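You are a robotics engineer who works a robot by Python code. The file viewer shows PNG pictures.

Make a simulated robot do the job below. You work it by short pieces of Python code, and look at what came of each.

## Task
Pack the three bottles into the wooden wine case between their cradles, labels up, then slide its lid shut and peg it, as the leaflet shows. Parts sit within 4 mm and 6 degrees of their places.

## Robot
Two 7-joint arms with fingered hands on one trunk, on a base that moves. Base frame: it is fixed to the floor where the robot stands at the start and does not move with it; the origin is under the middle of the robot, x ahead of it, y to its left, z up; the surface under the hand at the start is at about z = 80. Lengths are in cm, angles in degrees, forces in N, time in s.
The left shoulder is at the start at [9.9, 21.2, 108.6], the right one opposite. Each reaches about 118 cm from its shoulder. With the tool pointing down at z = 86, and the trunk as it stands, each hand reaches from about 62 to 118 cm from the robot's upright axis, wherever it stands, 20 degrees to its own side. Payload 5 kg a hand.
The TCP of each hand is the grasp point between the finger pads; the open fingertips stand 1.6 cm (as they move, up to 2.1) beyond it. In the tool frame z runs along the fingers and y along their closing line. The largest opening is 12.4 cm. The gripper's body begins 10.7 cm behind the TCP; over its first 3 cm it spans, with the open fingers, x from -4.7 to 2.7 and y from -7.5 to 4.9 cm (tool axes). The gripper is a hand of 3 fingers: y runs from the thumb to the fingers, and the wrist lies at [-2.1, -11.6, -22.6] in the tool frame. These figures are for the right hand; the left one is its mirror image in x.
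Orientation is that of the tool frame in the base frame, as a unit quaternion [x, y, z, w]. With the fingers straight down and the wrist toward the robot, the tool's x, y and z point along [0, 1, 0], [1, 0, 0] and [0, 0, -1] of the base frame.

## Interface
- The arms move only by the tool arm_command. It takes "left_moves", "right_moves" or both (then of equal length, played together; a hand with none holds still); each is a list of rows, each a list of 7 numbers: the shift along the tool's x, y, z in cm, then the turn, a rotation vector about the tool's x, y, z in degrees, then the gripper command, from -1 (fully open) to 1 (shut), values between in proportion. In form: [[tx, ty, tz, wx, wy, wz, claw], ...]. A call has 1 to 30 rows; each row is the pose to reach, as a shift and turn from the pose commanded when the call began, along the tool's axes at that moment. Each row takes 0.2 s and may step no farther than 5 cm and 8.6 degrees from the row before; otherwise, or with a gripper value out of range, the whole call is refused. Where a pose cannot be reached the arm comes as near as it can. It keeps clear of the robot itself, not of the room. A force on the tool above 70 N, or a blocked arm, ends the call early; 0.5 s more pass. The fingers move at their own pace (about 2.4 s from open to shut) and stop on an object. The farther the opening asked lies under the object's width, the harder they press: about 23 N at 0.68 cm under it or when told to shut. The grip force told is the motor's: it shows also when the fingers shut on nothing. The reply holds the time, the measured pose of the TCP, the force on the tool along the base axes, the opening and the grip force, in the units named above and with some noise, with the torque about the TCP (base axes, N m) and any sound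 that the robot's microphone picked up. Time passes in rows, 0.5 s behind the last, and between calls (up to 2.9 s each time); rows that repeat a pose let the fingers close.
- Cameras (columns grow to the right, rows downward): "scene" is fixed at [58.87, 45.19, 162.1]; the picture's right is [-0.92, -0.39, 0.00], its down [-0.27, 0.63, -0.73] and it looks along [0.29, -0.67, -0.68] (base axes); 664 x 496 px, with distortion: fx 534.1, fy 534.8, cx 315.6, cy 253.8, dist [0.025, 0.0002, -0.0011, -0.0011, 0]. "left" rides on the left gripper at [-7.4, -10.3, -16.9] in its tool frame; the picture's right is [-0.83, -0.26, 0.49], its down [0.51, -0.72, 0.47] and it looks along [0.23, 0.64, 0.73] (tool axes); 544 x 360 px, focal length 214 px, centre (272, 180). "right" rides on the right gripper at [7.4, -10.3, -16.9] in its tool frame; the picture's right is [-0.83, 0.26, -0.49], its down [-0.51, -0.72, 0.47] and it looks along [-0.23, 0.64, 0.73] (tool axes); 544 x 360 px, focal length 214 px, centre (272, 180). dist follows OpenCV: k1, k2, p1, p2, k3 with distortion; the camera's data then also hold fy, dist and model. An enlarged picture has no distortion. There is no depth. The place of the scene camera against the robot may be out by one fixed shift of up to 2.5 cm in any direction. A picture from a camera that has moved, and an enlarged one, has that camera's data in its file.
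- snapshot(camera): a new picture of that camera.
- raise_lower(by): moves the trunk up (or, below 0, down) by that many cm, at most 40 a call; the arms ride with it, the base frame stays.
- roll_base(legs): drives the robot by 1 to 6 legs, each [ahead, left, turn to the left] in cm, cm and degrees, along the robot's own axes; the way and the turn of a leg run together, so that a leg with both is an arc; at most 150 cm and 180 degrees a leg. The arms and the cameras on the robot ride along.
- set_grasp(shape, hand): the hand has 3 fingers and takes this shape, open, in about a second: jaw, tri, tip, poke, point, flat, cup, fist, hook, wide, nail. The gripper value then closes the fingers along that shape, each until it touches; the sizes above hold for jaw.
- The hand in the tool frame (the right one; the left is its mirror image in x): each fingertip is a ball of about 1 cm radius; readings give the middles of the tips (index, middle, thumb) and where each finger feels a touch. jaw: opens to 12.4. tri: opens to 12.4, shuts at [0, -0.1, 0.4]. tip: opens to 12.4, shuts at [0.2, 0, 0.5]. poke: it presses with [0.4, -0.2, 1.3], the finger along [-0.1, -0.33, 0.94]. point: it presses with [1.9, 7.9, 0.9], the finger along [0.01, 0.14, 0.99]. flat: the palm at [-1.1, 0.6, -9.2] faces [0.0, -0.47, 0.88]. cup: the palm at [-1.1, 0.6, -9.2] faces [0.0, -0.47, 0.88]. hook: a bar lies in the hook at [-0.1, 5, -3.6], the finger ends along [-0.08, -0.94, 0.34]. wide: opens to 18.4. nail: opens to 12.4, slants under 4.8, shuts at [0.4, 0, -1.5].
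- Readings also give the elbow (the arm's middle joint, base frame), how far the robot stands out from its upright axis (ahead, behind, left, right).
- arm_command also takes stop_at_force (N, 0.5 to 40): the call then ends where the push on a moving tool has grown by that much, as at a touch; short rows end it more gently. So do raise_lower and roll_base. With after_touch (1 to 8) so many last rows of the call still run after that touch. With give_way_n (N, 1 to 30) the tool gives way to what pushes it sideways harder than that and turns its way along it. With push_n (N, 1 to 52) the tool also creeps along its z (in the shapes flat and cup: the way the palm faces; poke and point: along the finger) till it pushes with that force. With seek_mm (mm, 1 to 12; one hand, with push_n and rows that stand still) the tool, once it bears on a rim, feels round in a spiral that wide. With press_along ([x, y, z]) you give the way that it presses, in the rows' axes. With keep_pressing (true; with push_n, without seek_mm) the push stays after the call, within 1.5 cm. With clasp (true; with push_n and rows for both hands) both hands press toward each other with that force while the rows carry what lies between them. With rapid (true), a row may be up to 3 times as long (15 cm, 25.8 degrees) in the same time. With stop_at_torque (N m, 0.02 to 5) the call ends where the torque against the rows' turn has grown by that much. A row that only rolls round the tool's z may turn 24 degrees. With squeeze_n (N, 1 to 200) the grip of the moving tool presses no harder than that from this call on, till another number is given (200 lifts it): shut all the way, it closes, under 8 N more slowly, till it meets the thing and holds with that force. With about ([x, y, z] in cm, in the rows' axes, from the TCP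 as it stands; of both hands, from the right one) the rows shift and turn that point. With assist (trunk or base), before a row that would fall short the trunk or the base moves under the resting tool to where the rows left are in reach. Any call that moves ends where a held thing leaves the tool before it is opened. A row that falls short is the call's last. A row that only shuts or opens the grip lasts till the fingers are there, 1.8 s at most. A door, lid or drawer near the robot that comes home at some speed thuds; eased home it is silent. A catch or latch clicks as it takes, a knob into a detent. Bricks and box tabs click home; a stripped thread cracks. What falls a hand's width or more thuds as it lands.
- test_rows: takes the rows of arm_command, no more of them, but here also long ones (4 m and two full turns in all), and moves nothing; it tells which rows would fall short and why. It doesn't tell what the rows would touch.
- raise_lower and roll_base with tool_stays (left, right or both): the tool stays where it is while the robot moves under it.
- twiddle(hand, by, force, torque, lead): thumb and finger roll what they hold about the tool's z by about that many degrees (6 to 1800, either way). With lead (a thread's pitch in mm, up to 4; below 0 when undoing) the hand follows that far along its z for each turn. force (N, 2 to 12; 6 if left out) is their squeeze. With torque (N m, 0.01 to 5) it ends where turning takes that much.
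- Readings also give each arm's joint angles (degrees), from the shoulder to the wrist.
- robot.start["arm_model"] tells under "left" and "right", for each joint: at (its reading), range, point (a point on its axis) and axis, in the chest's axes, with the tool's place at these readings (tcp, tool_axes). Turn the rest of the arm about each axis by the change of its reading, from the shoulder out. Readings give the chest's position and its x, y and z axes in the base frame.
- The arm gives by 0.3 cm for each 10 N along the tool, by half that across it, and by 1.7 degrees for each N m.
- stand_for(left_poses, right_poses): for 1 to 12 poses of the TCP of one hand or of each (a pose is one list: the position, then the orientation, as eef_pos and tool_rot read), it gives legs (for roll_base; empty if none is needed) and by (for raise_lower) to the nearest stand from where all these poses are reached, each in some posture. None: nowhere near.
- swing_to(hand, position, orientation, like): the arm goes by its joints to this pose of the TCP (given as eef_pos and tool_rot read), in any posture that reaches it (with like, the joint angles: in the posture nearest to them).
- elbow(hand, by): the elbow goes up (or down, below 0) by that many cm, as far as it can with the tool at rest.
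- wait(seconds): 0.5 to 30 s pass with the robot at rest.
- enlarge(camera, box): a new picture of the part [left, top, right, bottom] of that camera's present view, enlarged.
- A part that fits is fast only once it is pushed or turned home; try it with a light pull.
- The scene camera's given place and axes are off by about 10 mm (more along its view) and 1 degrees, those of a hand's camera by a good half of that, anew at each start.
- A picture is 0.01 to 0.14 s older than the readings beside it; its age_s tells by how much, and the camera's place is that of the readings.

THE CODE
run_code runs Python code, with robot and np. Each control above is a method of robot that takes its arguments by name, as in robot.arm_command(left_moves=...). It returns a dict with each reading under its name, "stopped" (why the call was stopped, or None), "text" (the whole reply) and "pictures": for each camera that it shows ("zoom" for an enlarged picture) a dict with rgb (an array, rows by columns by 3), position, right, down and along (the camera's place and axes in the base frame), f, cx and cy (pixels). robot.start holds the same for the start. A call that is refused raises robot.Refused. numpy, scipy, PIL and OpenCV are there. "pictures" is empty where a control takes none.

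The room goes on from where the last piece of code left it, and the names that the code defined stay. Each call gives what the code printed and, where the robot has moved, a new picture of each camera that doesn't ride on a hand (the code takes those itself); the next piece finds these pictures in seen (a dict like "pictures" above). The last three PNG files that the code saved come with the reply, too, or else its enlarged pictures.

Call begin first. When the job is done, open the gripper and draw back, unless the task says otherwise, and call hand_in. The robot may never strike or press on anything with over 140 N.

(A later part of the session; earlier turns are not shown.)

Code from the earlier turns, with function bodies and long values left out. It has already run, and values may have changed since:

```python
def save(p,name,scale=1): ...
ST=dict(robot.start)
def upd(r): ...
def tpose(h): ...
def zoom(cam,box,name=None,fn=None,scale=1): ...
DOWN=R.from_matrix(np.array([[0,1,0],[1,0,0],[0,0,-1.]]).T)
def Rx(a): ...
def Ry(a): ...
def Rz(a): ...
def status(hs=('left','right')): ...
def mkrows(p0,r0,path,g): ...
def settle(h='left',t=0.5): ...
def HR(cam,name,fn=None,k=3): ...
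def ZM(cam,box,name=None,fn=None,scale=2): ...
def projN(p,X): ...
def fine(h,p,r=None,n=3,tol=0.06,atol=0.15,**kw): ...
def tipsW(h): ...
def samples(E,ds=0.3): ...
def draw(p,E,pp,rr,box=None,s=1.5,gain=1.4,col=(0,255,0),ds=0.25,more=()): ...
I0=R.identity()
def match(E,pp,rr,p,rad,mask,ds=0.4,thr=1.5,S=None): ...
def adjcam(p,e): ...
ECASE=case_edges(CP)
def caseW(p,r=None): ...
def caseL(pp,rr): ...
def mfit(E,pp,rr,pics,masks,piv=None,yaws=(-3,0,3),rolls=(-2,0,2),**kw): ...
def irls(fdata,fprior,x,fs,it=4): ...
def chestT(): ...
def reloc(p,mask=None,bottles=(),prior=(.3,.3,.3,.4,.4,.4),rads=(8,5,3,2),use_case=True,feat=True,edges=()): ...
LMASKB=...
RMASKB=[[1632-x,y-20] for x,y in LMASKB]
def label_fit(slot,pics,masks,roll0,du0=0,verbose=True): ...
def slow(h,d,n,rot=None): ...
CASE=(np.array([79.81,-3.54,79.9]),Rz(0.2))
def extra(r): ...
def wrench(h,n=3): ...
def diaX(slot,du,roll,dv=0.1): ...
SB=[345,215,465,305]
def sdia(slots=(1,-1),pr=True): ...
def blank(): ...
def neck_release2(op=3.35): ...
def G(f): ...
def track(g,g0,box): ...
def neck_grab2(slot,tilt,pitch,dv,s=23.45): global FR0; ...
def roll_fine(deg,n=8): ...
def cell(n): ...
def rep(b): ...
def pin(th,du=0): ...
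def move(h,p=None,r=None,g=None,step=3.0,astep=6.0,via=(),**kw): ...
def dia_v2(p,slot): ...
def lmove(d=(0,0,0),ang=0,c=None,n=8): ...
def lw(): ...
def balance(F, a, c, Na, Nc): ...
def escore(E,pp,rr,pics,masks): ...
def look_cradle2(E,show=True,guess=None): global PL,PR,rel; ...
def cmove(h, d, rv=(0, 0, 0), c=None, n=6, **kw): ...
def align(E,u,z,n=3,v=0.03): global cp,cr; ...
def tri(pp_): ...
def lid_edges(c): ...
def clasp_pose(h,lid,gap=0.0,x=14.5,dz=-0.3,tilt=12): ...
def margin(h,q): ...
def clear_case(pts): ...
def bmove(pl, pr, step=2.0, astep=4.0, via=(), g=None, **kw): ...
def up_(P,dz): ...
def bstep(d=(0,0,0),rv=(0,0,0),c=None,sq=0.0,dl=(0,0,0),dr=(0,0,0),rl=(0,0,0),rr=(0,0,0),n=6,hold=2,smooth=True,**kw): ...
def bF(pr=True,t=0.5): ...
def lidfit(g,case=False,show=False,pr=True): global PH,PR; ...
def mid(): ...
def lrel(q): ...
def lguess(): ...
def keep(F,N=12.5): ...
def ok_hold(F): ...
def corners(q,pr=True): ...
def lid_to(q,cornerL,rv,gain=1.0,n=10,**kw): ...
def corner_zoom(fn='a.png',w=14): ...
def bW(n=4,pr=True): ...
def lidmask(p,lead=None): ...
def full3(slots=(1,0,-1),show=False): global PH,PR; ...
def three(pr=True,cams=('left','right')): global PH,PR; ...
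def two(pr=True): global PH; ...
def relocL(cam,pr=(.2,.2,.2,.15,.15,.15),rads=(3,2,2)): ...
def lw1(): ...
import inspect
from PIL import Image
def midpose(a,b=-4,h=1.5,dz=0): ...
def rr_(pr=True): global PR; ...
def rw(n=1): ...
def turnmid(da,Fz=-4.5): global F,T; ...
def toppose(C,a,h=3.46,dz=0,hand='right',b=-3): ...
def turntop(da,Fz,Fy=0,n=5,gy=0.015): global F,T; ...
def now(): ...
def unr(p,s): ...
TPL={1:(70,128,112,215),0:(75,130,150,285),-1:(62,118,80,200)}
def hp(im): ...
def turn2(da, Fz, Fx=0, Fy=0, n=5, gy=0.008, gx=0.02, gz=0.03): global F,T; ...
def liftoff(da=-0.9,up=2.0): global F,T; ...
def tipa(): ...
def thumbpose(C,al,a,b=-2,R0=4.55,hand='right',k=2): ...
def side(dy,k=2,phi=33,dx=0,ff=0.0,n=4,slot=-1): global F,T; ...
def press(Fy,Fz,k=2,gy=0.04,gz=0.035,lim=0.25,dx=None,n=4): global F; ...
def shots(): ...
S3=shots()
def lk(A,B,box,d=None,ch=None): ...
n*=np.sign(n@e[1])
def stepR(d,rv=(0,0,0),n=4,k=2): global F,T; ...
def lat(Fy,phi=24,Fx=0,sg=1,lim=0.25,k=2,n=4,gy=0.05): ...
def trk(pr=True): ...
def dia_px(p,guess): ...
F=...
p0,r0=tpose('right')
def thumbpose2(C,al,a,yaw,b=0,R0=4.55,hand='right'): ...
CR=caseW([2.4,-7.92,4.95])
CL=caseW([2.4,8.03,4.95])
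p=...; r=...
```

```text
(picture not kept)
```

```python
CR=caseW([2.4,-7.92,4.95])+[0.12,0.25,-0.08]; CM=CR
p,r=thumbpose2(CR,32,-9,-88)
move('right',p+[0,0,10],r,via=[([80,-16,104],Rz(45)*DOWN),([80,-16,104],Rz(0)*DOWN),([80,-16,104],Rz(-45)*DOWN)],astep=8,stop_at_force=5); status('right')
move('right',p+[0,0,2.0],r,step=1.5,stop_at_force=2); fine('right',p+[0,0,1.2],r); WR0=wrench('right'); trk()
PR=HR('right','Rx'); save(PR,'b.png',0.6)
for i in range(10):
    slow('right',[0,0,-0.2],4); F,T=rw()
    if np.linalg.norm(F)>1.3: break
tipa(); trk(); z=zoom('scene',[345,195,485,315],fn='a.png',scale=1.3); blank()
```

```text
right p [ 82.62 -15.91 100.09] rv/DOWN [ -6.95  -6.62 -87.84] F [ 0.56 -0.32 -0.3 ] T [-0.   -0.02  0.  ] open 12.3 grip 0.2
    q [114.7, 18.0, -104.6, 77.9, 69.9, -115.5, 143.9] elbow [ 54.98 -36.37 130.51]
  L -7.2 u-0.08 |M -8.3 u0.33 |R -7.1 u0.11
   F [ 0.  -0.6 -0.2] T about axis 6.8 p [ 82.67 -15.93  91.02] rx -9.2 open 12.3 0.0 None
   F [-0.2 -0.2 -0.3] T about axis 2.9 p [ 82.63 -15.92  90.87] rx -9.2 open 12.3 0.0 None
   F [ 0.2 -0.3 -0.5] T about axis 5.8 p [ 82.83 -15.94  90.74] rx -9.2 open 12.3 0.1 None
   F [-0.2 -0.3 -0.2] T about axis 5.1 p [ 82.74 -15.96  90.48] rx -9.0 open 12.3 0.1 None
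   F [-0.1 -0.   0.6] T about axis 2.3 p [ 82.78 -15.82  90.17] rx -9.0 open 11.9 0.0 [None, None, [0.0, -6.64, 0.98]]
   F [ 0.1  1.3 -0.1] T about axis 0.6 p [ 82.86 -15.84  90.  ] rx -9.0 open 12.29 0.0 [None, None, [-0.01, -6.7, 0.95]]
      index r 12.72 al -63 | thumb r 4.70 al 33
  L -7.4 u-0.08 |M -8.4 u0.32 |R -7.5 u0.10
at 5674 s; pictures: scene, b.png, a.png, z.png
```

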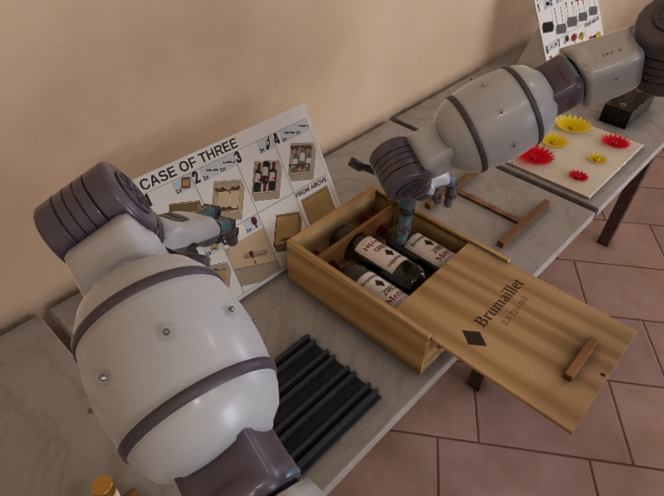

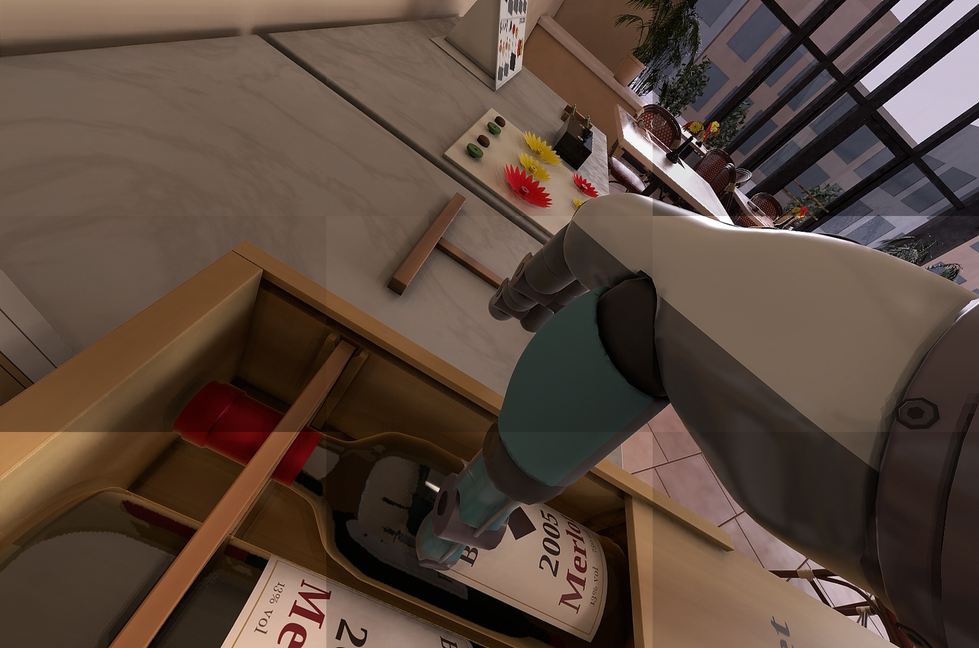

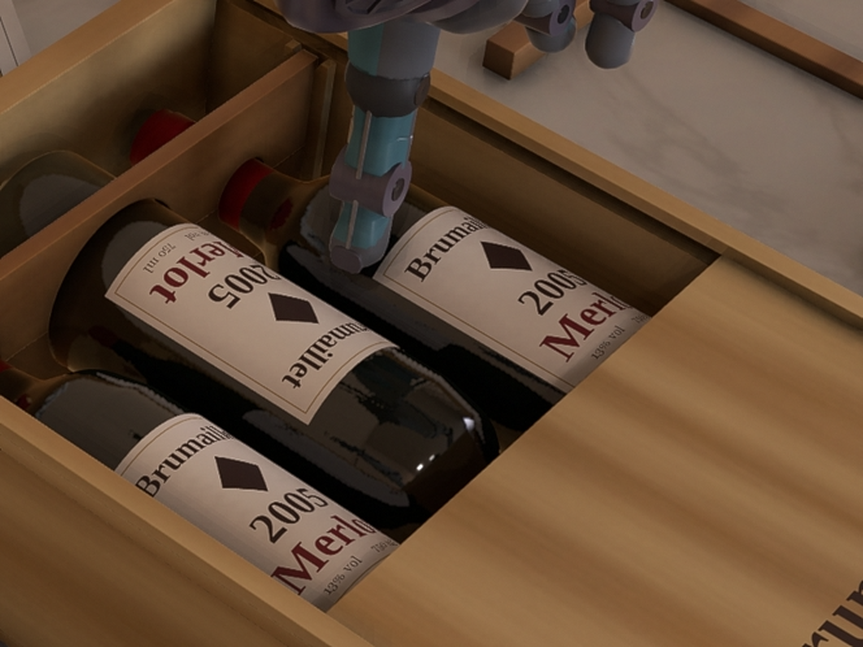

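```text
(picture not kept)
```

```python
def alpha(k=2):
    e=tipsW('right')[k]-CM; return np.degrees(np.arctan2(e[1],e[2]))
for i in range(9):
    al=alpha(); H=F[2]*np.tan(np.radians(al-29))
    o=stepR([np.clip(F[0]*0.02,-.06,.06),np.clip((F[1]-H)*0.04,-.12,.12),-0.22 if F[2]<11 else -0.1],(-0.25 if F[2]<11 else -0.1,0,0))
    if F[2]>14 or alpha()>46 or (-1 in o and o[-1][1]>-1): break
blank()
```

```text
5676 F [-0.2  2.4  0.8] T -4 al 35 V -15.68 z 89.92 rx -8.9 tipy -7.24 [-6.51, 0.76]   L -7.5 u-0.08 |M -8.4 u0.32 |R -8.3 u0.11
5679 F [-0.4  4.1  3.5] T -4 al 31 V -15.61 z 89.86 rx -8.5 tipy -6.88 [-6.29, 0.93]   L -7.6 u-0.08 |M -8.5 u0.32 |R -9.6 u0.11
5682 F [-0.1  2.8  5. ] T 4 al 36 V -15.46 z 89.75 rx -8.7 tipy -7.03 [-6.37, 0.79]   L -7.6 u-0.08 |M -8.5 u0.32 |R -8.4 u0.11
5685 F [-0.4  3.   6.1] T 11 al 37 V -15.40 z 89.66 rx -9.0 tipy -7.04 [-6.35, 0.81]   L -7.7 u-0.08 |M -8.6 u0.32 |R -8.4 u0.12
5688 F [-0.6  2.5  6.1] T 7 al 39 V -15.24 z 89.50 rx -9.0 tipy -6.97 [-6.48, 0.83]   L -7.9 u-0.08 |M -8.9 u0.32 |R -7.9 u0.13
5691 F [0.1 3.7 7.7] T 8 al 40 V -15.23 z 89.44 rx -9.4 tipy -7.00 [-6.38, 0.65]   L -8.1 u-0.08 |M -9.2 u0.33 |R -7.9 u0.12
5694 F [0.2 3.4 9.5] T 17 al 42 V -15.10 z 89.35 rx -9.4 tipy -7.00 [-6.39, 0.61]   L -8.3 u-0.08 |M -9.4 u0.32 |R -7.5 u0.11
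5697 F [-0.9  3.7  9.1] T 19 al 45 V -15.16 z 89.07 rx -9.4 tipy -7.15 [-6.53, 0.72]   L -8.4 u-0.08 |M -9.5 u0.33 |R -7.3 u0.13
5700 F [-0.6  3.9 10.6] T 20 al 49 V -14.90 z 88.88 rx -9.4 tipy -7.15 [-6.47, 0.73]   L -8.4 u-0.08 |M -9.5 u0.33 |R -6.6 u0.13
at 5701 s; pictures: scene, z.png
```

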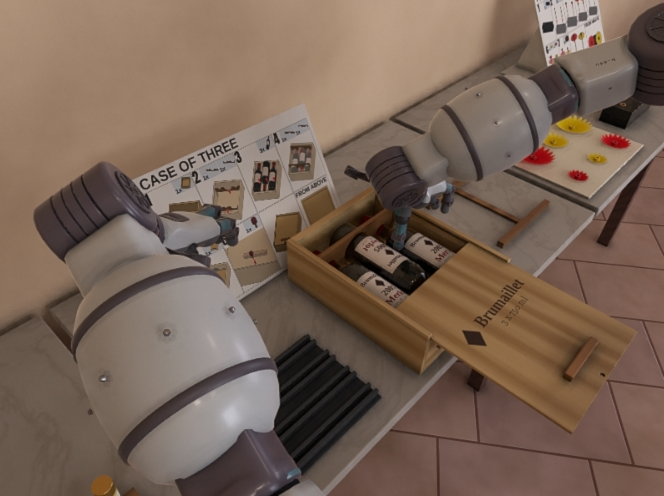

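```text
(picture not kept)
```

```python
o=stepR([0,0.15,0.45],n=3); o=stepR([0,0.05,0.6],n=3)
p,r=thumbpose2(CR,29,3,-88)
p0,r0=tpose('right'); move('right',p+[0,0,1.0],r,via=[(p0+[0,0,1.2],r0)],step=0.6,astep=4,stop_at_force=3); fine('right',p+[0,0,0.6],r); WR0=wrench('right',4); trk()
for i in range(10):
    slow('right',[0,0,-0.2],4); F,T=rw()
    if np.linalg.norm(F)>1.3: break
tipa()
for i in range(9):
    al=alpha(); H=F[2]*np.tan(np.radians(max(al-29,3)))
    o=stepR([np.clip(F[0]*0.02,-.06,.06),np.clip((F[1]-H)*0.04,-.12,.12),-0.24 if F[2]<11 else -0.1],(-0.3 if F[2]<11 else -0.1,0,0))
    if F[2]>14 or alpha()>43 or (-1 in o and o[-1][1]>-1): break
blank()
```

```text
5705 F [-0.2  3.1  3.7] T 10 al 49 V -14.94 z 89.01 rx -10.2 tipy -7.09 [-6.5, 0.73]   L -8.5 u-0.08 |M -9.6 u0.33 |R -8.2 u0.13
5708 F [ 0.3  0.9 -0.1] T 1 al 43 V -14.89 z 89.51 rx -10.8 tipy -6.90 [-6.19, 0.91]   L -8.6 u-0.08 |M -9.7 u0.33 |R -8.4 u0.13
  L -8.5 u-0.08 |M -9.9 u0.33 |R -8.3 u0.13
   F [0.4 0.2 0.1] T about axis -5.7 p [ 82.42 -15.94  89.06] rx 2.5 open 12.26 0.1 None
   F [ 0.2 -0.2 -0. ] T about axis 2.3 p [ 82.42 -15.94  88.82] rx 2.5 open 12.26 0.0 [None, None, [-0.02, -6.36, 0.77]]
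   F [-0.5  3.4  1.6] T about axis -12.0 p [ 82.3  -15.77  88.61] rx 2.7 open 11.25 0.1 [None, None, [-0.01, -6.33, 0.78]]
      index r 11.82 al -75 | thumb r 4.68 al 31
5725 F [-0.4  2.9  4.7] T -4 al 32 V -15.75 z 88.43 rx 3.0 tipy -6.98 [-6.2, 0.73]   L -8.7 u-0.08 |M -9.8 u0.33 |R -9.0 u0.13
5728 F [0.  1.9 5.1] T 3 al 34 V -15.66 z 88.28 rx 3.0 tipy -7.00 [-6.33, 0.7]   L -8.7 u-0.08 |M -9.8 u0.33 |R -8.5 u0.13
5731 F [0.  2.3 4.8] T 9 al 36 V -15.53 z 88.29 rx 2.3 tipy -6.95 [-6.43, 0.71]   L -8.7 u-0.08 |M -9.9 u0.33 |R -8.6 u0.13
5735 F [0.6 2.4 6.5] T 9 al 41 V -15.40 z 87.91 rx 2.2 tipy -7.12 [-6.38, 0.54]   L -8.8 u-0.08 |M -9.9 u0.33 |R -8.4 u0.13
5738 F [-0.1  3.2  8.5] T 11 al 41 V -15.51 z 87.80 rx 2.5 tipy -7.09 [-6.43, 0.59]   L -8.8 u-0.08 |M -10.0 u0.33 |R -8.3 u0.13
5741 F [0.4 3.3 8.2] T 17 al 44 V -15.31 z 87.69 rx 2.0 tipy -7.09 [-6.4, 0.64]   L -8.9 u-0.08 |M -10.1 u0.33 |R -8.1 u0.13
at 5742 s; pictures: scene, z.png
```

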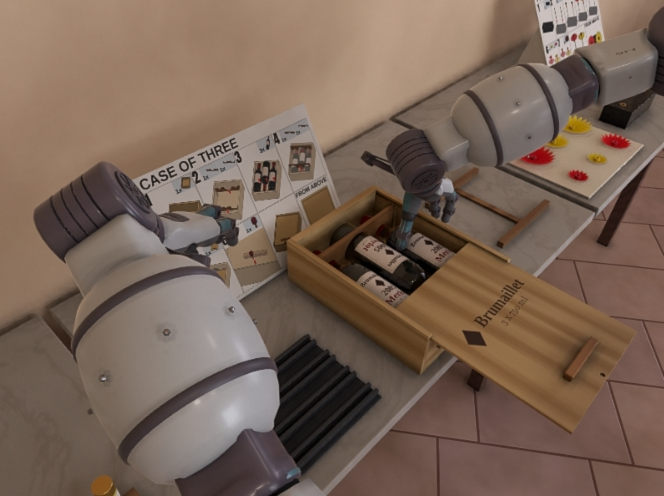

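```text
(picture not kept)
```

```python
o=stepR([0,0.15,0.45],n=3); o=stepR([0,0.0,0.7],n=3)
p,r=thumbpose2(CR,24,-6,-88)
p0,r0=tpose('right'); move('right',p+[0,0,1.0],r,via=[(p0+[0,0,1.4],r0)],step=0.6,astep=4,stop_at_force=3); fine('right',p+[0,0,0.6],r); WR0=wrench('right',4); trk()
for i in range(10):
    slow('right',[0,0,-0.17],4); F,T=rw()
    if np.linalg.norm(F)>1.5: break
tipa(); print(ST['right_fingertips'][2]); blank()
```

```text
5746 F [0.5 3.4 3. ] T -2 al 44 V -15.14 z 87.83 rx 1.3 tipy -7.04 [-6.3, 0.58]   L -9.0 u-0.08 |M -10.2 u0.33 |R -8.9 u0.12
5749 F [-0.2  1.3  0.5] T -4 al 36 V -15.38 z 88.39 rx 1.0 tipy -6.88 [-6.11, 0.62]   L -9.0 u-0.08 |M -10.2 u0.33 |R -9.0 u0.12
  L -8.9 u-0.07 |M -10.4 u0.33 |R -8.7 u0.13
   F [-0.2 -0.1  0.1] T about axis -0.9 p [ 82.69 -15.94  90.22] rx -5.6 open 11.67 0.2 None
   F [ 0.3  0.3 -0.3] T about axis -0.4 p [ 82.55 -15.98  89.99] rx -5.6 open 11.67 0.1 None
   F [-0.3  0.1  0.3] T about axis -1.3 p [ 82.58 -15.97  89.92] rx -5.6 open 11.32 0.0 [None, None, [0.03, -6.57, 1.03]]
   F [0.  2.3 0.9] T about axis -5.1 p [ 82.45 -15.93  89.65] rx -5.4 open 11.27 0.0 [None, None, [0.02, -6.45, 0.87]]
      index r 12.67 al -67 | thumb r 4.61 al 30
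[-0.06, -7.1, 0.23]
at 5770 s; pictures: scene, z.png
```

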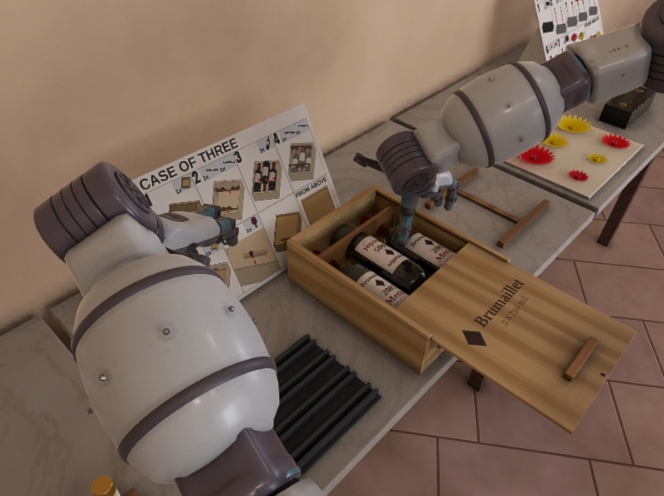

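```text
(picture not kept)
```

```python
pp,r=tpose('right')
for dv in (-0.5,-1.0,-1.5,-2.2,-3.0):
    p0,_=tpose('right'); move('right',p0+[0,0,0.9],r,step=0.5); fine('right',[pp[0],pp[1]+dv,p0[2]+0.9],r,n=1)
    for i in range(8):
        slow('right',[0,0,-0.15],3)
        if ST['right_touch'] and ST['right_touch'][2] is not None: break
    w=wrench('right',2); t=np.array(ST['right_fingertips'][2]); e=tipsW('right')[2]-CM; tc=ST['right_touch']; p0,r0=tpose('right')
    print(dv,'tip',e.round(2),'r %.2f'%np.hypot(e[1],e[2]),'touch',None if not tc or tc[2] is None else (p0+r0.apply(tc[2])-CM).round(2),tc,t,'F',(w[0]-WR0[0]).round(1))
trk(); blank()
```

```text
-0.5 tip [-0.3   1.97  4.43] r 4.85 touch [-0.18  1.56  3.57] [None, None, [0.03, -6.96, 1.09]] [-0.08 -7.29  0.19] F [0.  0.1 1.3]
-1.0 tip [-0.16  1.28  4.7 ] r 4.88 touch [-0.09  1.23  3.67] [None, None, [0.05, -7.17, 1.08]] [-0.03 -7.13  0.05] F [0.  0.3 0.7]
-1.5 tip [-0.39  1.22  4.78] r 4.93 touch [-0.39  0.75  3.54] [None, None, [0.01, -7.13, 1.27]] [ 0.03 -7.49  0.  ] F [-0.2 -0.3  1. ]
-2.2 tip [-0.15  0.38  4.69] r 4.71 touch [-0.12  0.22  3.79] [None, None, [0.01, -7.2, 1.19]] [-0.02 -7.27  0.28] F [-0.1 -0.2  1.2]
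-3.0 tip [-0.2  -0.41  4.9 ] r 4.91 touch [-0.16 -0.48  3.88] [None, None, [0.02, -7.29, 1.3]] [-0.02 -7.27  0.28] F [-0.1 -0.1  0.5]
  L -9.0 u-0.07 |M -10.2 u0.33 |R -8.9 u0.12
at 5818 s; pictures: scene, z.png
```

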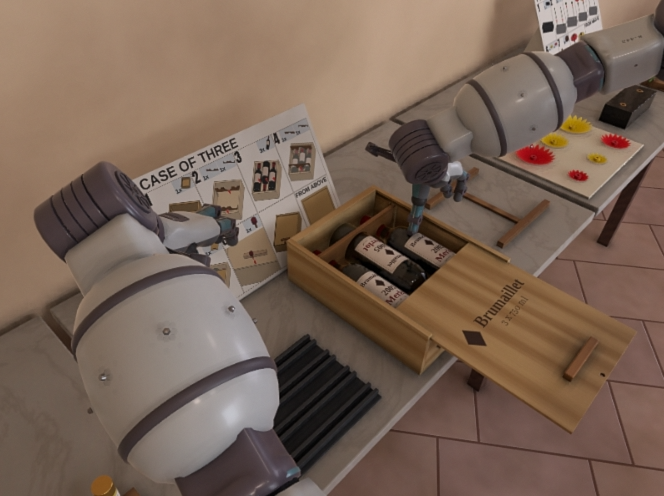

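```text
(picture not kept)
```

```python
CM=CR+[-0.2,-0.25,0.17]
p0,_=tpose('right'); move('right',p0+[0,0,0.7],r,step=0.5); fine('right',[pp[0]+0.1,pp[1]-0.45,p0[2]+0.3],r,n=2); WR0=wrench('right',3)
for i in range(10):
    slow('right',[0,0,-0.17],3); F,T=rw()
    if np.linalg.norm(F)>1.5: break
tipa()
for i in range(10):
    H=0.06*F[2]
    o=stepR([np.clip(F[0]*0.02,-.06,.06),np.clip((F[1]-H)*0.025,-.06,.06),-0.26 if F[2]<14 else -0.12],(-0.35 if F[2]<14 else -0.15,0,0))
    if F[2]>17 or alpha()>43 or (-1 in o and o[-1][1]>-2): break
blank()
```

```text
F [ 0.2 -0.   0.2] T about axis -0.5 p [ 82.44 -16.34  90.65] rx -5.2 open 11.8 0.2 None
   F [-0.2 -0.5 -0.3] T about axis 6.7 p [ 82.49 -16.43  90.44] rx -5.2 open 11.8 0.2 None
   F [ 0.1 -0.3 -0. ] T about axis 4.1 p [ 82.37 -16.47  90.17] rx -5.2 open 11.8 0.1 None
   F [0.1 0.1 0.9] T about axis -4.0 p [ 82.45 -16.44  90.14] rx -5.1 open 11.8 0.0 [None, None, [0.03, -6.92, 1.27]]
   F [ 0.3 -0.6  0.9] T about axis 8.2 p [ 82.55 -16.35  90.02] rx -5.1 open 11.8 0.0 [None, None, [0.03, -6.95, 1.08]]
   F [-0.5  2.5  2.3] T about axis -5.9 p [ 82.39 -16.21  89.86] rx -4.9 open 11.31 0.2 [None, None, [-0.02, -6.72, 1.04]]
      index r 12.70 al -67 | thumb r 4.63 al 28
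5836 F [-0.2  2.3  4.6] T 2 al 28 V -16.19 z 89.83 rx -5.1 tipy -6.98 [-6.67, 0.99]   L -9.1 u-0.08 |M -10.4 u0.33 |R -9.4 u0.13
5839 F [0.5 2.6 9.5] T 4 al 29 V -16.19 z 89.68 rx -4.7 tipy -6.99 [-6.63, 0.88]   L -9.2 u-0.08 |M -10.4 u0.33 |R -8.9 u0.12
5842 F [-0.1  2.  11.3] T 16 al 29 V -16.12 z 89.82 rx -4.8 tipy -6.98 [-6.66, 0.93]   L -9.2 u-0.08 |M -10.4 u0.33 |R -8.7 u0.12
5845 F [ 0.6  1.2 13. ] T 25 al 32 V -15.99 z 89.70 rx -5.0 tipy -7.02 [-6.64, 0.82]   L -9.2 u-0.08 |M -10.4 u0.33 |R -7.7 u0.12
5848 F [ 0.9  2.3 16.7] T 25 al 32 V -15.77 z 89.72 rx -5.1 tipy -6.86 [-6.5, 0.92]   L -9.2 u-0.08 |M -10.4 u0.33 |R -7.2 u0.12
5851 F [-0.5  1.3 17.9] T 31 al 33 V -15.84 z 89.59 rx -4.9 tipy -6.99 [-6.5, 0.87]   L -9.2 u-0.08 |M -10.4 u0.33 |R -6.5 u0.13
at 5852 s; pictures: scene, z.png
```

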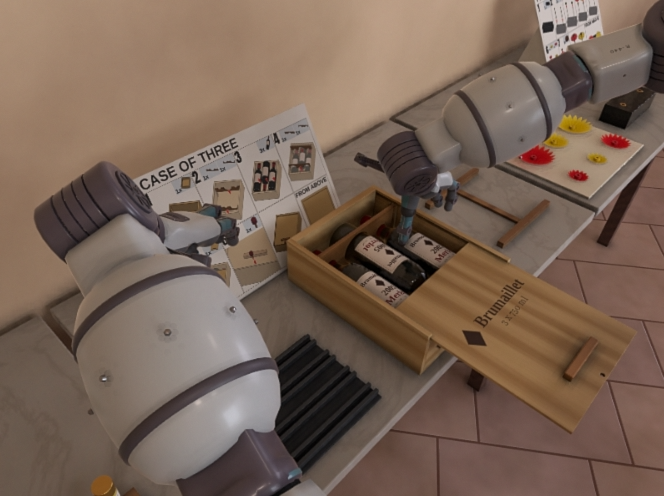

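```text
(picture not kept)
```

```python
for i in range(10):
    o=stepR([np.clip(F[0]*0.02,-.06,.06),0.02,-0.1],(-0.12,0,0))
    if F[2]>33 or alpha()>43 or (-1 in o and o[-1][1]>-2.5): break
blank()
```

```text
5856 F [-1.6  2.1 19.1] T 33 al 34 V -15.94 z 89.48 rx -4.9 tipy -7.00 [-6.6, 0.8]   L -9.2 u-0.08 |M -10.4 u0.34 |R -6.2 u0.13
5860 F [1.7 4.  8.2] T 10 al 40 V -15.81 z 88.92 rx -6.3 tipy -7.04 [-6.76, 0.44]   L -9.9 u-0.07 |M -11.2 u0.33 |R -9.5 u0.10
5862 F [1.8 3.8 9.7] T 14 al 42 V -15.82 z 88.87 rx -6.3 tipy -7.13 [-6.7, 0.56]   L -10.0 u-0.07 |M -11.2 u0.33 |R -9.4 u0.08
5866 F [-0.3  4.7  9.9] T 11 al 42 V -15.77 z 88.73 rx -6.3 tipy -6.97 [-6.66, 0.36]   L -10.4 u-0.07 |M -11.6 u0.33 |R -9.9 u0.07
5869 F [0.1 5.5 8.3] T 9 al 44 V -15.75 z 88.74 rx -6.5 tipy -7.22 [-6.83, 0.39]   L -10.5 u-0.07 |M -11.7 u0.33 |R -9.9 u0.07
at 5869 s; pictures: scene, z.png
```

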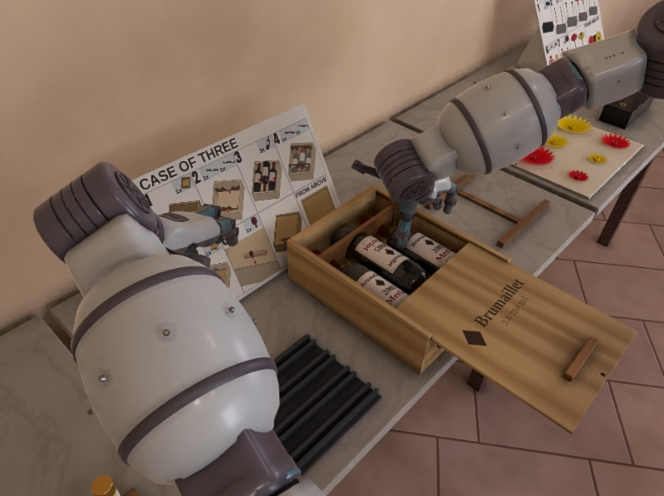

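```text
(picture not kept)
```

```python
o=stepR([0,0.15,0.5],n=3); o=stepR([0,0.0,0.8],n=3)
CM=CR+[-0.2,-0.33,0.17]
TH=np.array([0.0,-7.2,0.15])
def thumbpose3(C,al,a,yaw,R0=4.66):
    r=Rx(a)*Rz(yaw)*DOWN; return C+R0*np.array([0,np.sin(np.radians(al)),np.cos(np.radians(al))])-r.apply(TH),r
p,r=thumbpose3(CM,23,-8,-88)
p0,r0=tpose('right'); move('right',p+[0,0,0.9],r,via=[(p0+[0,0,1.2],r0)],step=0.6,astep=4,stop_at_force=3); fine('right',p+[0,0,0.4],r); WR0=wrench('right',3); trk()
for i in range(10):
    slow('right',[0,0,-0.17],3); F,T=rw()
    if F[2]>1.3: break
tipa()
o=stepR([0,0.22,-0.8],(-1.2,0,0),n=5)
for i in range(5):
    o=stepR([np.clip(F[0]*0.02,-.06,.06),np.clip((F[1]-0.5)*0.03,-.06,.1),-0.25],(-0.35,0,0),n=3)
    if F[2]>31 or alpha()>39 or (-1 in o and o[-1][1]>-2.5): break
blank()
```

```text
5875 F [0.3 3.9 3.4] T -1 al 42 V -15.72 z 88.84 rx -7.0 tipy -7.06 [-6.71, 0.54]   L -11.0 u-0.06 |M -12.2 u0.34 |R -10.9 u0.06
5878 F [0.3 2.1 0.4] T -6 al 37 V -15.78 z 89.44 rx -7.6 tipy -7.00 [-6.41, 0.58]   L -11.0 u-0.06 |M -12.2 u0.33 |R -11.2 u0.06
  L -10.9 u-0.06 |M -12.3 u0.34 |R -10.7 u0.07
   F [-0.3 -0.2 -0.2] T about axis 2.4 p [ 82.38 -16.73  90.65] rx -8.3 open 11.81 0.1 None
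   F [-0.6 -0.4  2.1] T about axis 5.4 p [ 82.34 -16.82  90.42] rx -8.2 open 12.28 0.1 [None, None, [0.01, -7.19, 1.22]]
      index r 13.57 al -64 | thumb r 4.72 al 24
5894 F [-1.   1.3  9. ] T 17 al 27 V -16.47 z 90.24 rx -8.1 tipy -7.14 [-7.02, 0.97]   L -10.9 u-0.06 |M -12.1 u0.34 |R -9.7 u0.07
5897 F [-1.   3.6 12.1] T 1 al 28 V -16.21 z 90.07 rx -8.0 tipy -6.90 [-6.68, 1.06]   L -10.9 u-0.06 |M -12.1 u0.34 |R -9.7 u0.09
5900 F [-1.   3.1 14.5] T 13 al 28 V -16.24 z 90.15 rx -8.5 tipy -7.00 [-6.65, 0.86]   L -11.0 u-0.06 |M -12.2 u0.34 |R -7.7 u0.09
5903 F [-1.1  2.4 15.6] T 22 al 29 V -16.13 z 90.17 rx -8.4 tipy -7.00 [-6.66, 0.9]   L -11.0 u-0.06 |M -12.2 u0.34 |R -6.3 u0.09
5906 F [-1.6  3.2 19.7] T 24 al 30 V -16.10 z 90.09 rx -8.4 tipy -7.00 [-6.67, 0.79]   L -11.0 u-0.06 |M -12.2 u0.34 |R -5.9 u0.10
5909 F [-1.4  2.1 23.5] T 44 al 32 V -15.94 z 90.01 rx -8.5 tipy -6.90 [-6.61, 0.76]   L -11.0 u-0.06 |M -12.2 u0.34 |R -5.4 u0.10
at 5910 s; pictures: scene, z.png
```

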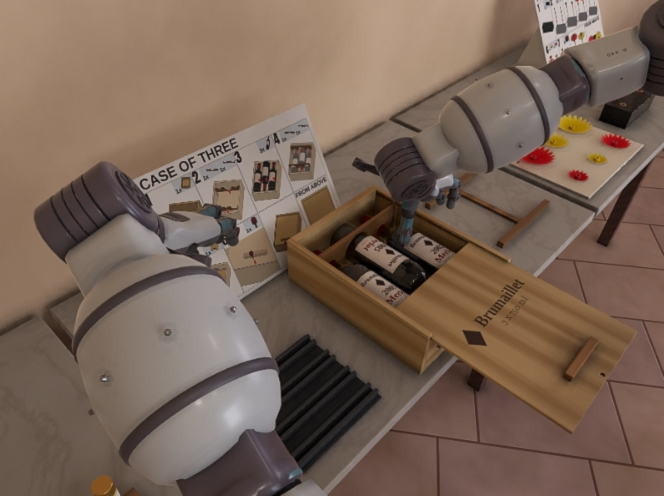

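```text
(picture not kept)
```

```python
for i in range(8):
    o=stepR([0,0.01,-0.05],(-0.05,0,0),n=2)
    if F[2]>31 or F[2]<16 or alpha()>39 or (-1 in o and o[-1][1]>-2.5): break
blank()
```

```text
5914 F [0.  5.3 9.9] T -3 al 44 V -15.92 z 89.17 rx -10.1 tipy -7.25 [-6.77, 0.41]   L -15.6 u-0.02 |M -14.8t u0.30 |R -5.7t u0.02
at 5914 s; pictures: scene, z.png
```

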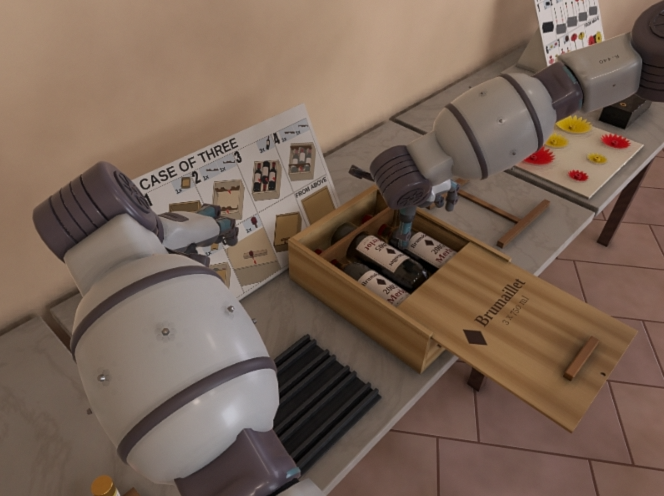

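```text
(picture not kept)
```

```python
cmove('right',[0,0.55,0.75],(0.9,0,0),c=tipsW('right')[2],n=4); cmove('right',[0,0.3,1.0],n=3)
p0,r0=tpose('right'); move('right',p0+[0,0,8],r0,step=2); trk(); sdia((1,0,-1))
S4=shots(); 
for nm,i,box,dd in [('right wall',0,(430,55,560,150),n),('lid edge',0,(400,330,560,420),np.array([0.6,0.8])),('far corner',1,(355,2,400,30),None),('far cradle top',1,(100,320,200,400),np.array([0.6,0.8]))]:
    print(nm,lk(S3[i],S4[i],box,dd).round(2))
Image.fromarray(np.concatenate([S3[0],S4[0]],1).astype('uint8')).save('a.png'); Image.fromarray(np.concatenate([S3[1],S4[1]],1).astype('uint8')).save('b.png'); blank()
```

```text
L  -- |M  -- |R -1.8t u-0.12
   scene {1: (0.04, -21.4, 1214), 0: (0.46, -24.6, 995), -1: (-0.05, -3.2, 1244)}
right wall [-10.72]
lid edge [1.92]
far corner [14.23 -2.99]
far cradle top [8.35]
at 5921 s; pictures: scene, a.png, b.png, z.png
```

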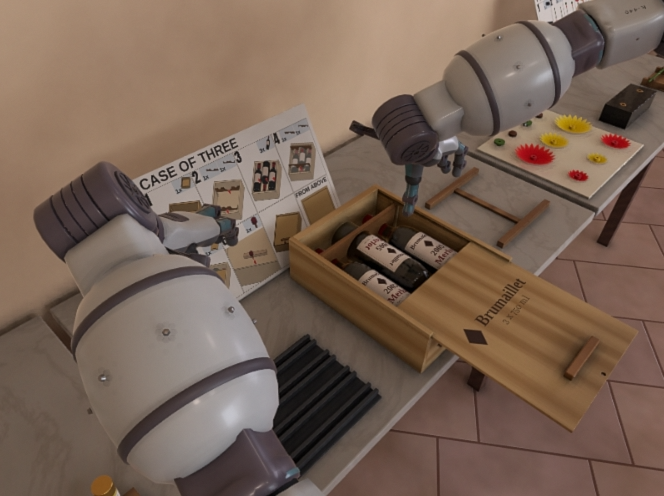

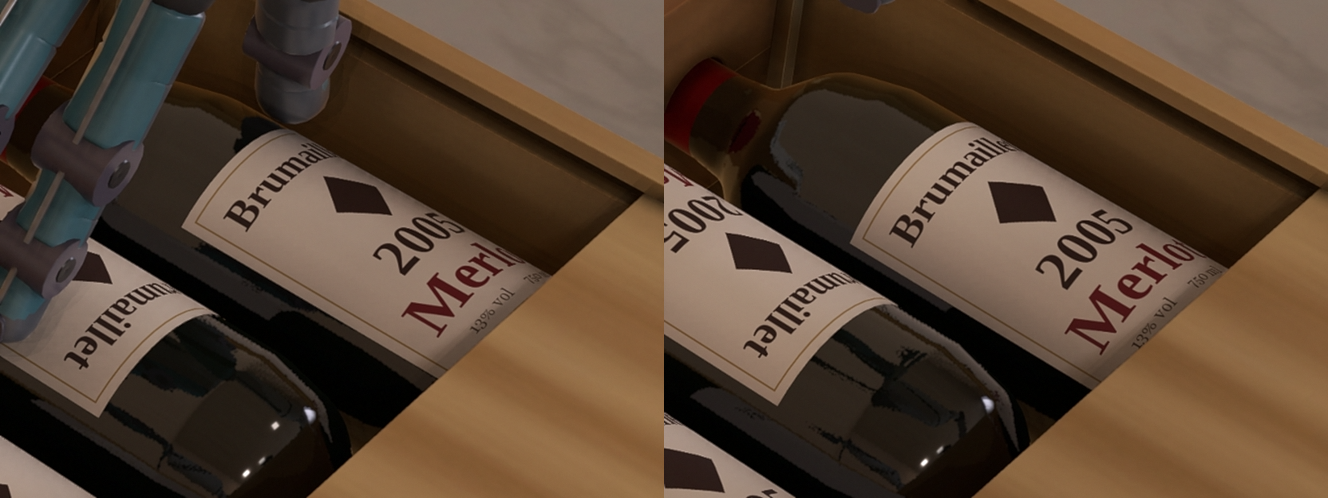

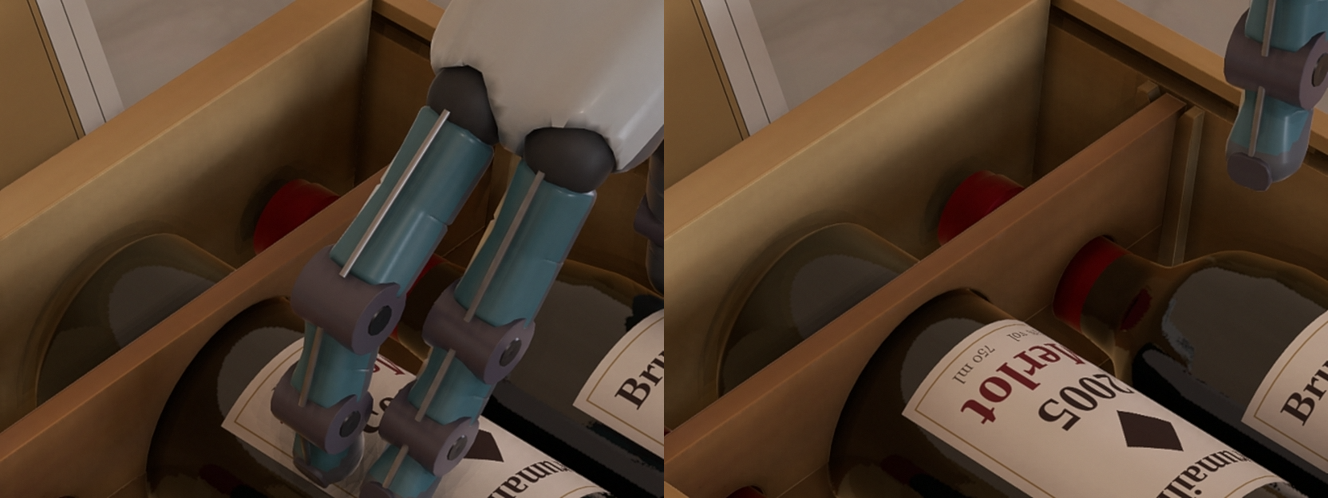

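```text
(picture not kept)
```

```python
robot.wait(seconds=3); sdia((1,0,-1))
print({k:v for k,v in ST.items() if 'stands' in k or 'chest' in k or 'robot' in k}); print(chestT()[0])
p0,r0=tpose('right')
move('right',[86,-18,101],Rz(90)*DOWN,via=[([80,-16,104],Rz(-45)*DOWN),([80,-16,104],Rz(0)*DOWN),([80,-16,104],Rz(45)*DOWN)],astep=8,stop_at_force=5)
move('left',[86,10,101],Rz(-90)*DOWN,stop_at_force=5); settle()
PH=HR('left','Lx'); PR=HR('right','Rx')
draw(PH,ECASE,*CASE,s=0.8).save('a.png'); draw(PR,ECASE,*CASE,s=0.8).save('b.png'); blank()
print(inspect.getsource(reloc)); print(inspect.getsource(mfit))
```

```text
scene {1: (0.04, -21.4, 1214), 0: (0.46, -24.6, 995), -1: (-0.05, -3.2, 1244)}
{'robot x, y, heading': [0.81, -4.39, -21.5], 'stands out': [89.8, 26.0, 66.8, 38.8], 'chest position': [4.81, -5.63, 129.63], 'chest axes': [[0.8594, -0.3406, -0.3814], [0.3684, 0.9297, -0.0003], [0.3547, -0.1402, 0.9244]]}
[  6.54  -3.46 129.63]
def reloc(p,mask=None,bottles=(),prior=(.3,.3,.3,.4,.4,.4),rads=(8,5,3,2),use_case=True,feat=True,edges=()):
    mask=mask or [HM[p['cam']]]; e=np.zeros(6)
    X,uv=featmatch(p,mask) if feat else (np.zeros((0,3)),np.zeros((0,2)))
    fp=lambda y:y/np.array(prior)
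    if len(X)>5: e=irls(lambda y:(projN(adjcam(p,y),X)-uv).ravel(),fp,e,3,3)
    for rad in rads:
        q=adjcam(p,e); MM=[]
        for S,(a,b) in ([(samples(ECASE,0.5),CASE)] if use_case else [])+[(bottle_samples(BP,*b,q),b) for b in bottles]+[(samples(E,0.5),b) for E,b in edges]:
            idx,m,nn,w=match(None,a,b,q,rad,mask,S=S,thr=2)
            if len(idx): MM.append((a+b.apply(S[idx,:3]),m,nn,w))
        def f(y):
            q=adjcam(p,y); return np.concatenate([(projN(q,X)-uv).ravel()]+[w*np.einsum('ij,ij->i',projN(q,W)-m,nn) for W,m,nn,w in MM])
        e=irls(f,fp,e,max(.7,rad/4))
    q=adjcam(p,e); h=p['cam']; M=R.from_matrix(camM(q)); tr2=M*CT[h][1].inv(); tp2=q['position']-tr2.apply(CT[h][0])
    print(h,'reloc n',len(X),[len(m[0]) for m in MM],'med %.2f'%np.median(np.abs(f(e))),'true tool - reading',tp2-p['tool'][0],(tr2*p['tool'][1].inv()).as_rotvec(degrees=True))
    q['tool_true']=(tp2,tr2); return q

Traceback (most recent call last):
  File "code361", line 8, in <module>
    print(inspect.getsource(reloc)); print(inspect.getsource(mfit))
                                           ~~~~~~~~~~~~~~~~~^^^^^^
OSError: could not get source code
at 5946 s; pictures: scene, a.png, b.png, z.png
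```

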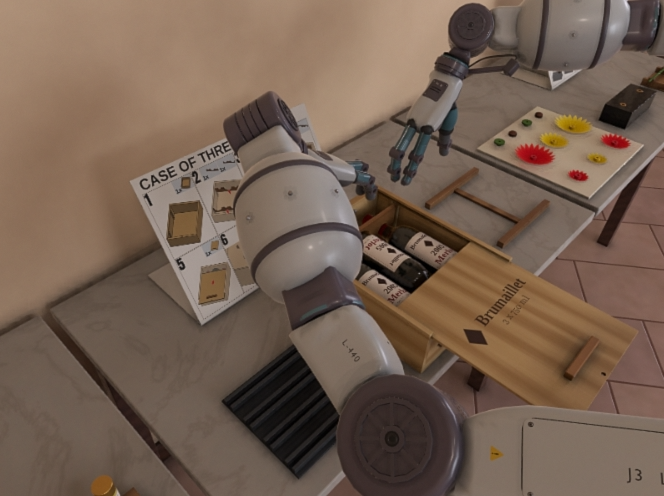

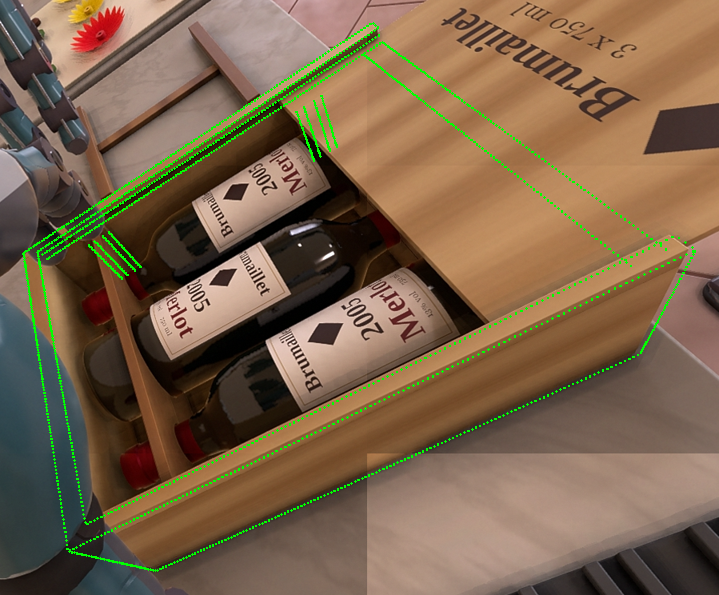

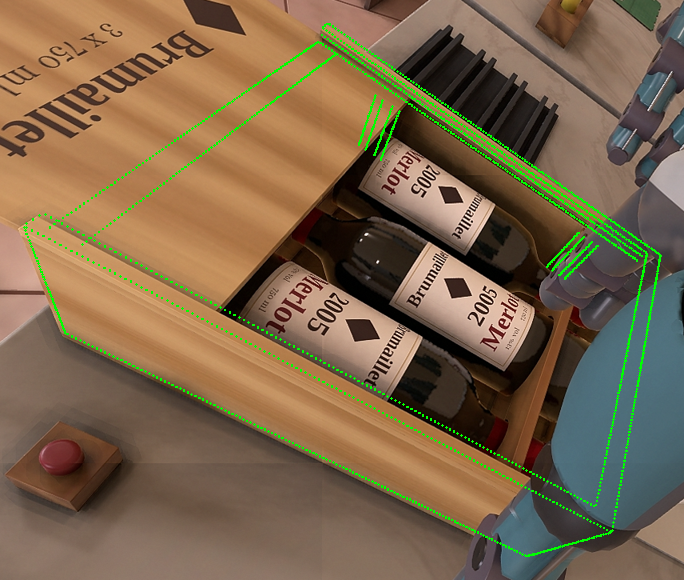

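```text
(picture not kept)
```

```python
def casefit(pics,masks,corrs,x0=(0,-0.6,-1.0),rads=(10,6,4,3,2,2)):
    P=[]
    for p,c in zip(pics,corrs): q=dict(p); q['position']=p['position']+np.array(c); P.append(q)
    x=np.r_[x0,np.zeros(6*len(P))]; pr=np.r_[2,2,3,np.full(6*len(P),0.1)]; S=samples(ECASE,0.5)
    un=lambda y:(CASE[0]+[y[0],y[1],0],Rz(y[2])*CASE[1])
    for rad in rads:
        a,b=un(x); MM=[match(None,a,b,adjcam(p,x[3+6*i:9+6*i]),rad,m,S=S,thr=2) for i,(p,m) in enumerate(zip(P,masks))]
        def f(y):
            a,b=un(y); return np.concatenate([w*np.einsum('ij,ij->i',projN(adjcam(p,y[3+6*i:9+6*i]),a+b.apply(S[idx,:3]))-m,nn) for i,(p,(idx,m,nn,w)) in enumerate(zip(P,MM))])
        x=irls(f,lambda y:y/pr,x,max(.7,rad/4))
    print(x.round(2),[len(m[0]) for m in MM],'med %.2f'%np.median(np.abs(f(x)))); return un(x),[adjcam(p,x[3+6*i:9+6*i]) for i,p in enumerate(P)]
for x0 in ((0,-0.6,-1.0),(0,-0.4,-0.5)):
    cs,PP=casefit([PH,PR],[[LMASKB,lidmask(PH)],[RMASKB,lidmask(PR)]],[(-0.15,-0.23,0.02),(-0.14,-0.26,0.09)],x0)
draw(PP[0],ECASE,*cs,s=0.8).save('a.png'); draw(PP[1],ECASE,*cs,s=0.8).save('b.png'); blank()
```

```text
[-0.15 -0.5  -0.14 -0.01 -0.07 -0.07 -0.02  0.01  0.03 -0.01  0.06  0.09  0.02 -0.05  0.07] [377, 378] med 0.19
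[-0.15 -0.5  -0.14 -0.01 -0.07 -0.07 -0.02  0.01  0.03 -0.01  0.06  0.09  0.02 -0.05  0.07] [377, 378] med 0.19
at 5946 s; pictures: a.png, b.png, z.png
```

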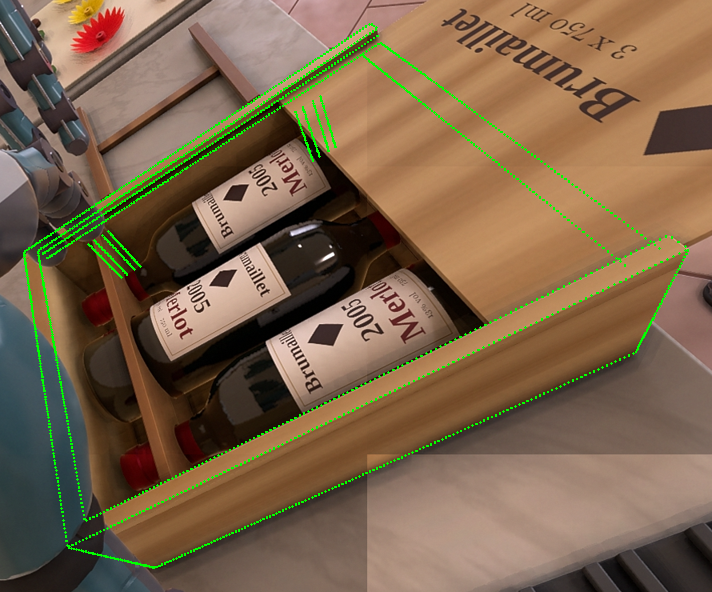

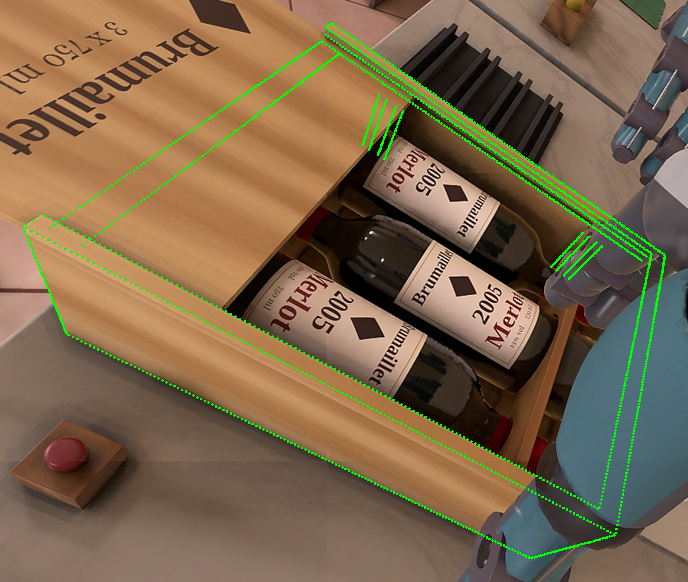

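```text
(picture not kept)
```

```python
CASE_OLD=CASE; CASE=cs; print(CASE[0],CASE[1].as_rotvec(degrees=True))
def meas(PP,masks,fit=True):
    out={}
    for s in (1,0,-1):
        d=[dia_v2(p,s) for p in PP]; print('  dia',s,[None if x is None else x.round(2).tolist() for x in d]); ok=[i for i in range(len(PP)) if d[i] is not None]
        if ok and fit: out[s]=label_fit(s,[PP[i] for i in ok],[masks[i] for i in ok],np.mean([d[i][1] for i in ok]),np.mean([d[i][0] for i in ok]))[0]
    return out
o=meas(PP,[[LMASKB,lidmask(PP[0])],[RMASKB,lidmask(PP[1])]]); sdia((1,0,-1)); blank()
```

```text
[79.66 -4.04 79.9 ] [0.   0.   0.06]
  dia 1 [[-0.2, -10.66, 2.33], [-0.26, -11.92, 2.22]]
  slot  1 du -0.18 | dv body -0.14 neck -0.17 | dz body -0.06 neck -0.03 | roll -8.0 [79, 78] med 0.20
  dia 0 [[0.18, -10.54, 2.3], [0.12, -11.91, 2.27]]
  slot  0 du 0.10 | dv body 0.11 neck 0.17 | dz body -0.03 neck 0.04 | roll -13.1 [72, 82] med 0.25
  dia -1 [[-0.09, 5.07, 2.22], [-0.17, 3.67, 2.32]]
  slot -1 du -0.12 | dv body 0.24 neck -0.02 | dz body -0.05 neck -0.12 | roll 1.6 [76, 54] med 0.38
   scene {1: (0.07, -10.9, 1230), 0: (0.45, -11.9, 995), -1: (0.13, 4.5, 1244)}
at 5946 s; pictures: z.png
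```

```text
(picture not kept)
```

```python
move('left',[84,38,106],Rz(-60)*DOWN,via=[([85,22,104],Rz(-80)*DOWN)],stop_at_force=5)
p=ZM('scene',SB); REFD=sdia((1,0,-1)); REFI={s:unr(p,s) for s in (1,0,-1)}; TPL[1]=(250,310,100,200)
CM=caseW([2.2,7.92,4.95])+[-0.08,0.0,0.09]
p,r=thumbpose3(CM,20,-18,-88,R0=5.0); print(p,[caseL(p+r.apply(t),I0)[0].round(2) for t in ST['right_fingertips']])
move('right',p+[0,-1,9],r,via=[([80,-16,104],Rz(45)*DOWN),([80,-16,104],Rz(0)*DOWN),([80,-12,104],Rz(-45)*DOWN)],astep=8,stop_at_force=5); status('right')
move('right',p+[0,-0.4,1.5],r,step=1.2,stop_at_force=2); fine('right',p+[0,-0.3,0.2],r); WR0=wrench('right',3); trk()
def tipC(n=4):
    E=[]
    for i in range(n): upd(robot.wait(seconds=0.5)); E.append(tipsW('right')[2]-CM)
    return np.mean(E,0)
for i in range(14):
    slow('right',[0,0.12,0],3); tc=ST['right_touch']
    if tc and tc[2] is not None: break
print(i,tipC().round(2),ST['right_touch'],ST['right_fingertips'][2]); rw(2); p0,r0=tpose('right'); print('touch at',(p0+r0.apply(ST['right_touch'][2])-CM).round(2) if ST['right_touch'] else None)
z=zoom('scene',[305,195,485,335],fn='a.png',scale=1.3); z=zoom('right',[120,180,360,340],fn='b.png',scale=1.6); blank()
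```

```text
scene {1: (0.07, -11.0, 1231), 0: (0.45, -11.9, 996), -1: (0.13, 4.5, 1245)}
[82.02 -1.2  92.  ] [array([ 3.34, -3.87, 13.78]), array([ 1.15, -4.2 , 13.87]), array([2.12, 9.61, 9.69])]
right p [ 82.09  -2.02 100.83] rv/DOWN [-14.32 -14.28 -87.54] F [-0.33  0.3  -0.6 ] T [0.   0.02 0.01] open 12.03 grip 0.1
    q [120.3, -4.4, -120.3, 61.8, 84.4, -115.2, 146.5] elbow [ 55.54 -17.89 134.22]
  L -10.9 u0.07 |M -11.9 u0.45 |R 4.5 u0.13
13 [-0.18  3.1   4.83] None [0.0, -7.2, 0.2]
   F [ 0.3 -0.3 -0.3] T about axis 5.1 p [81.84  0.21 92.2 ] rx -18.2 open 12.03 0.0 None
touch at None
at 5996 s; pictures: scene, a.png, b.png, z.png
```

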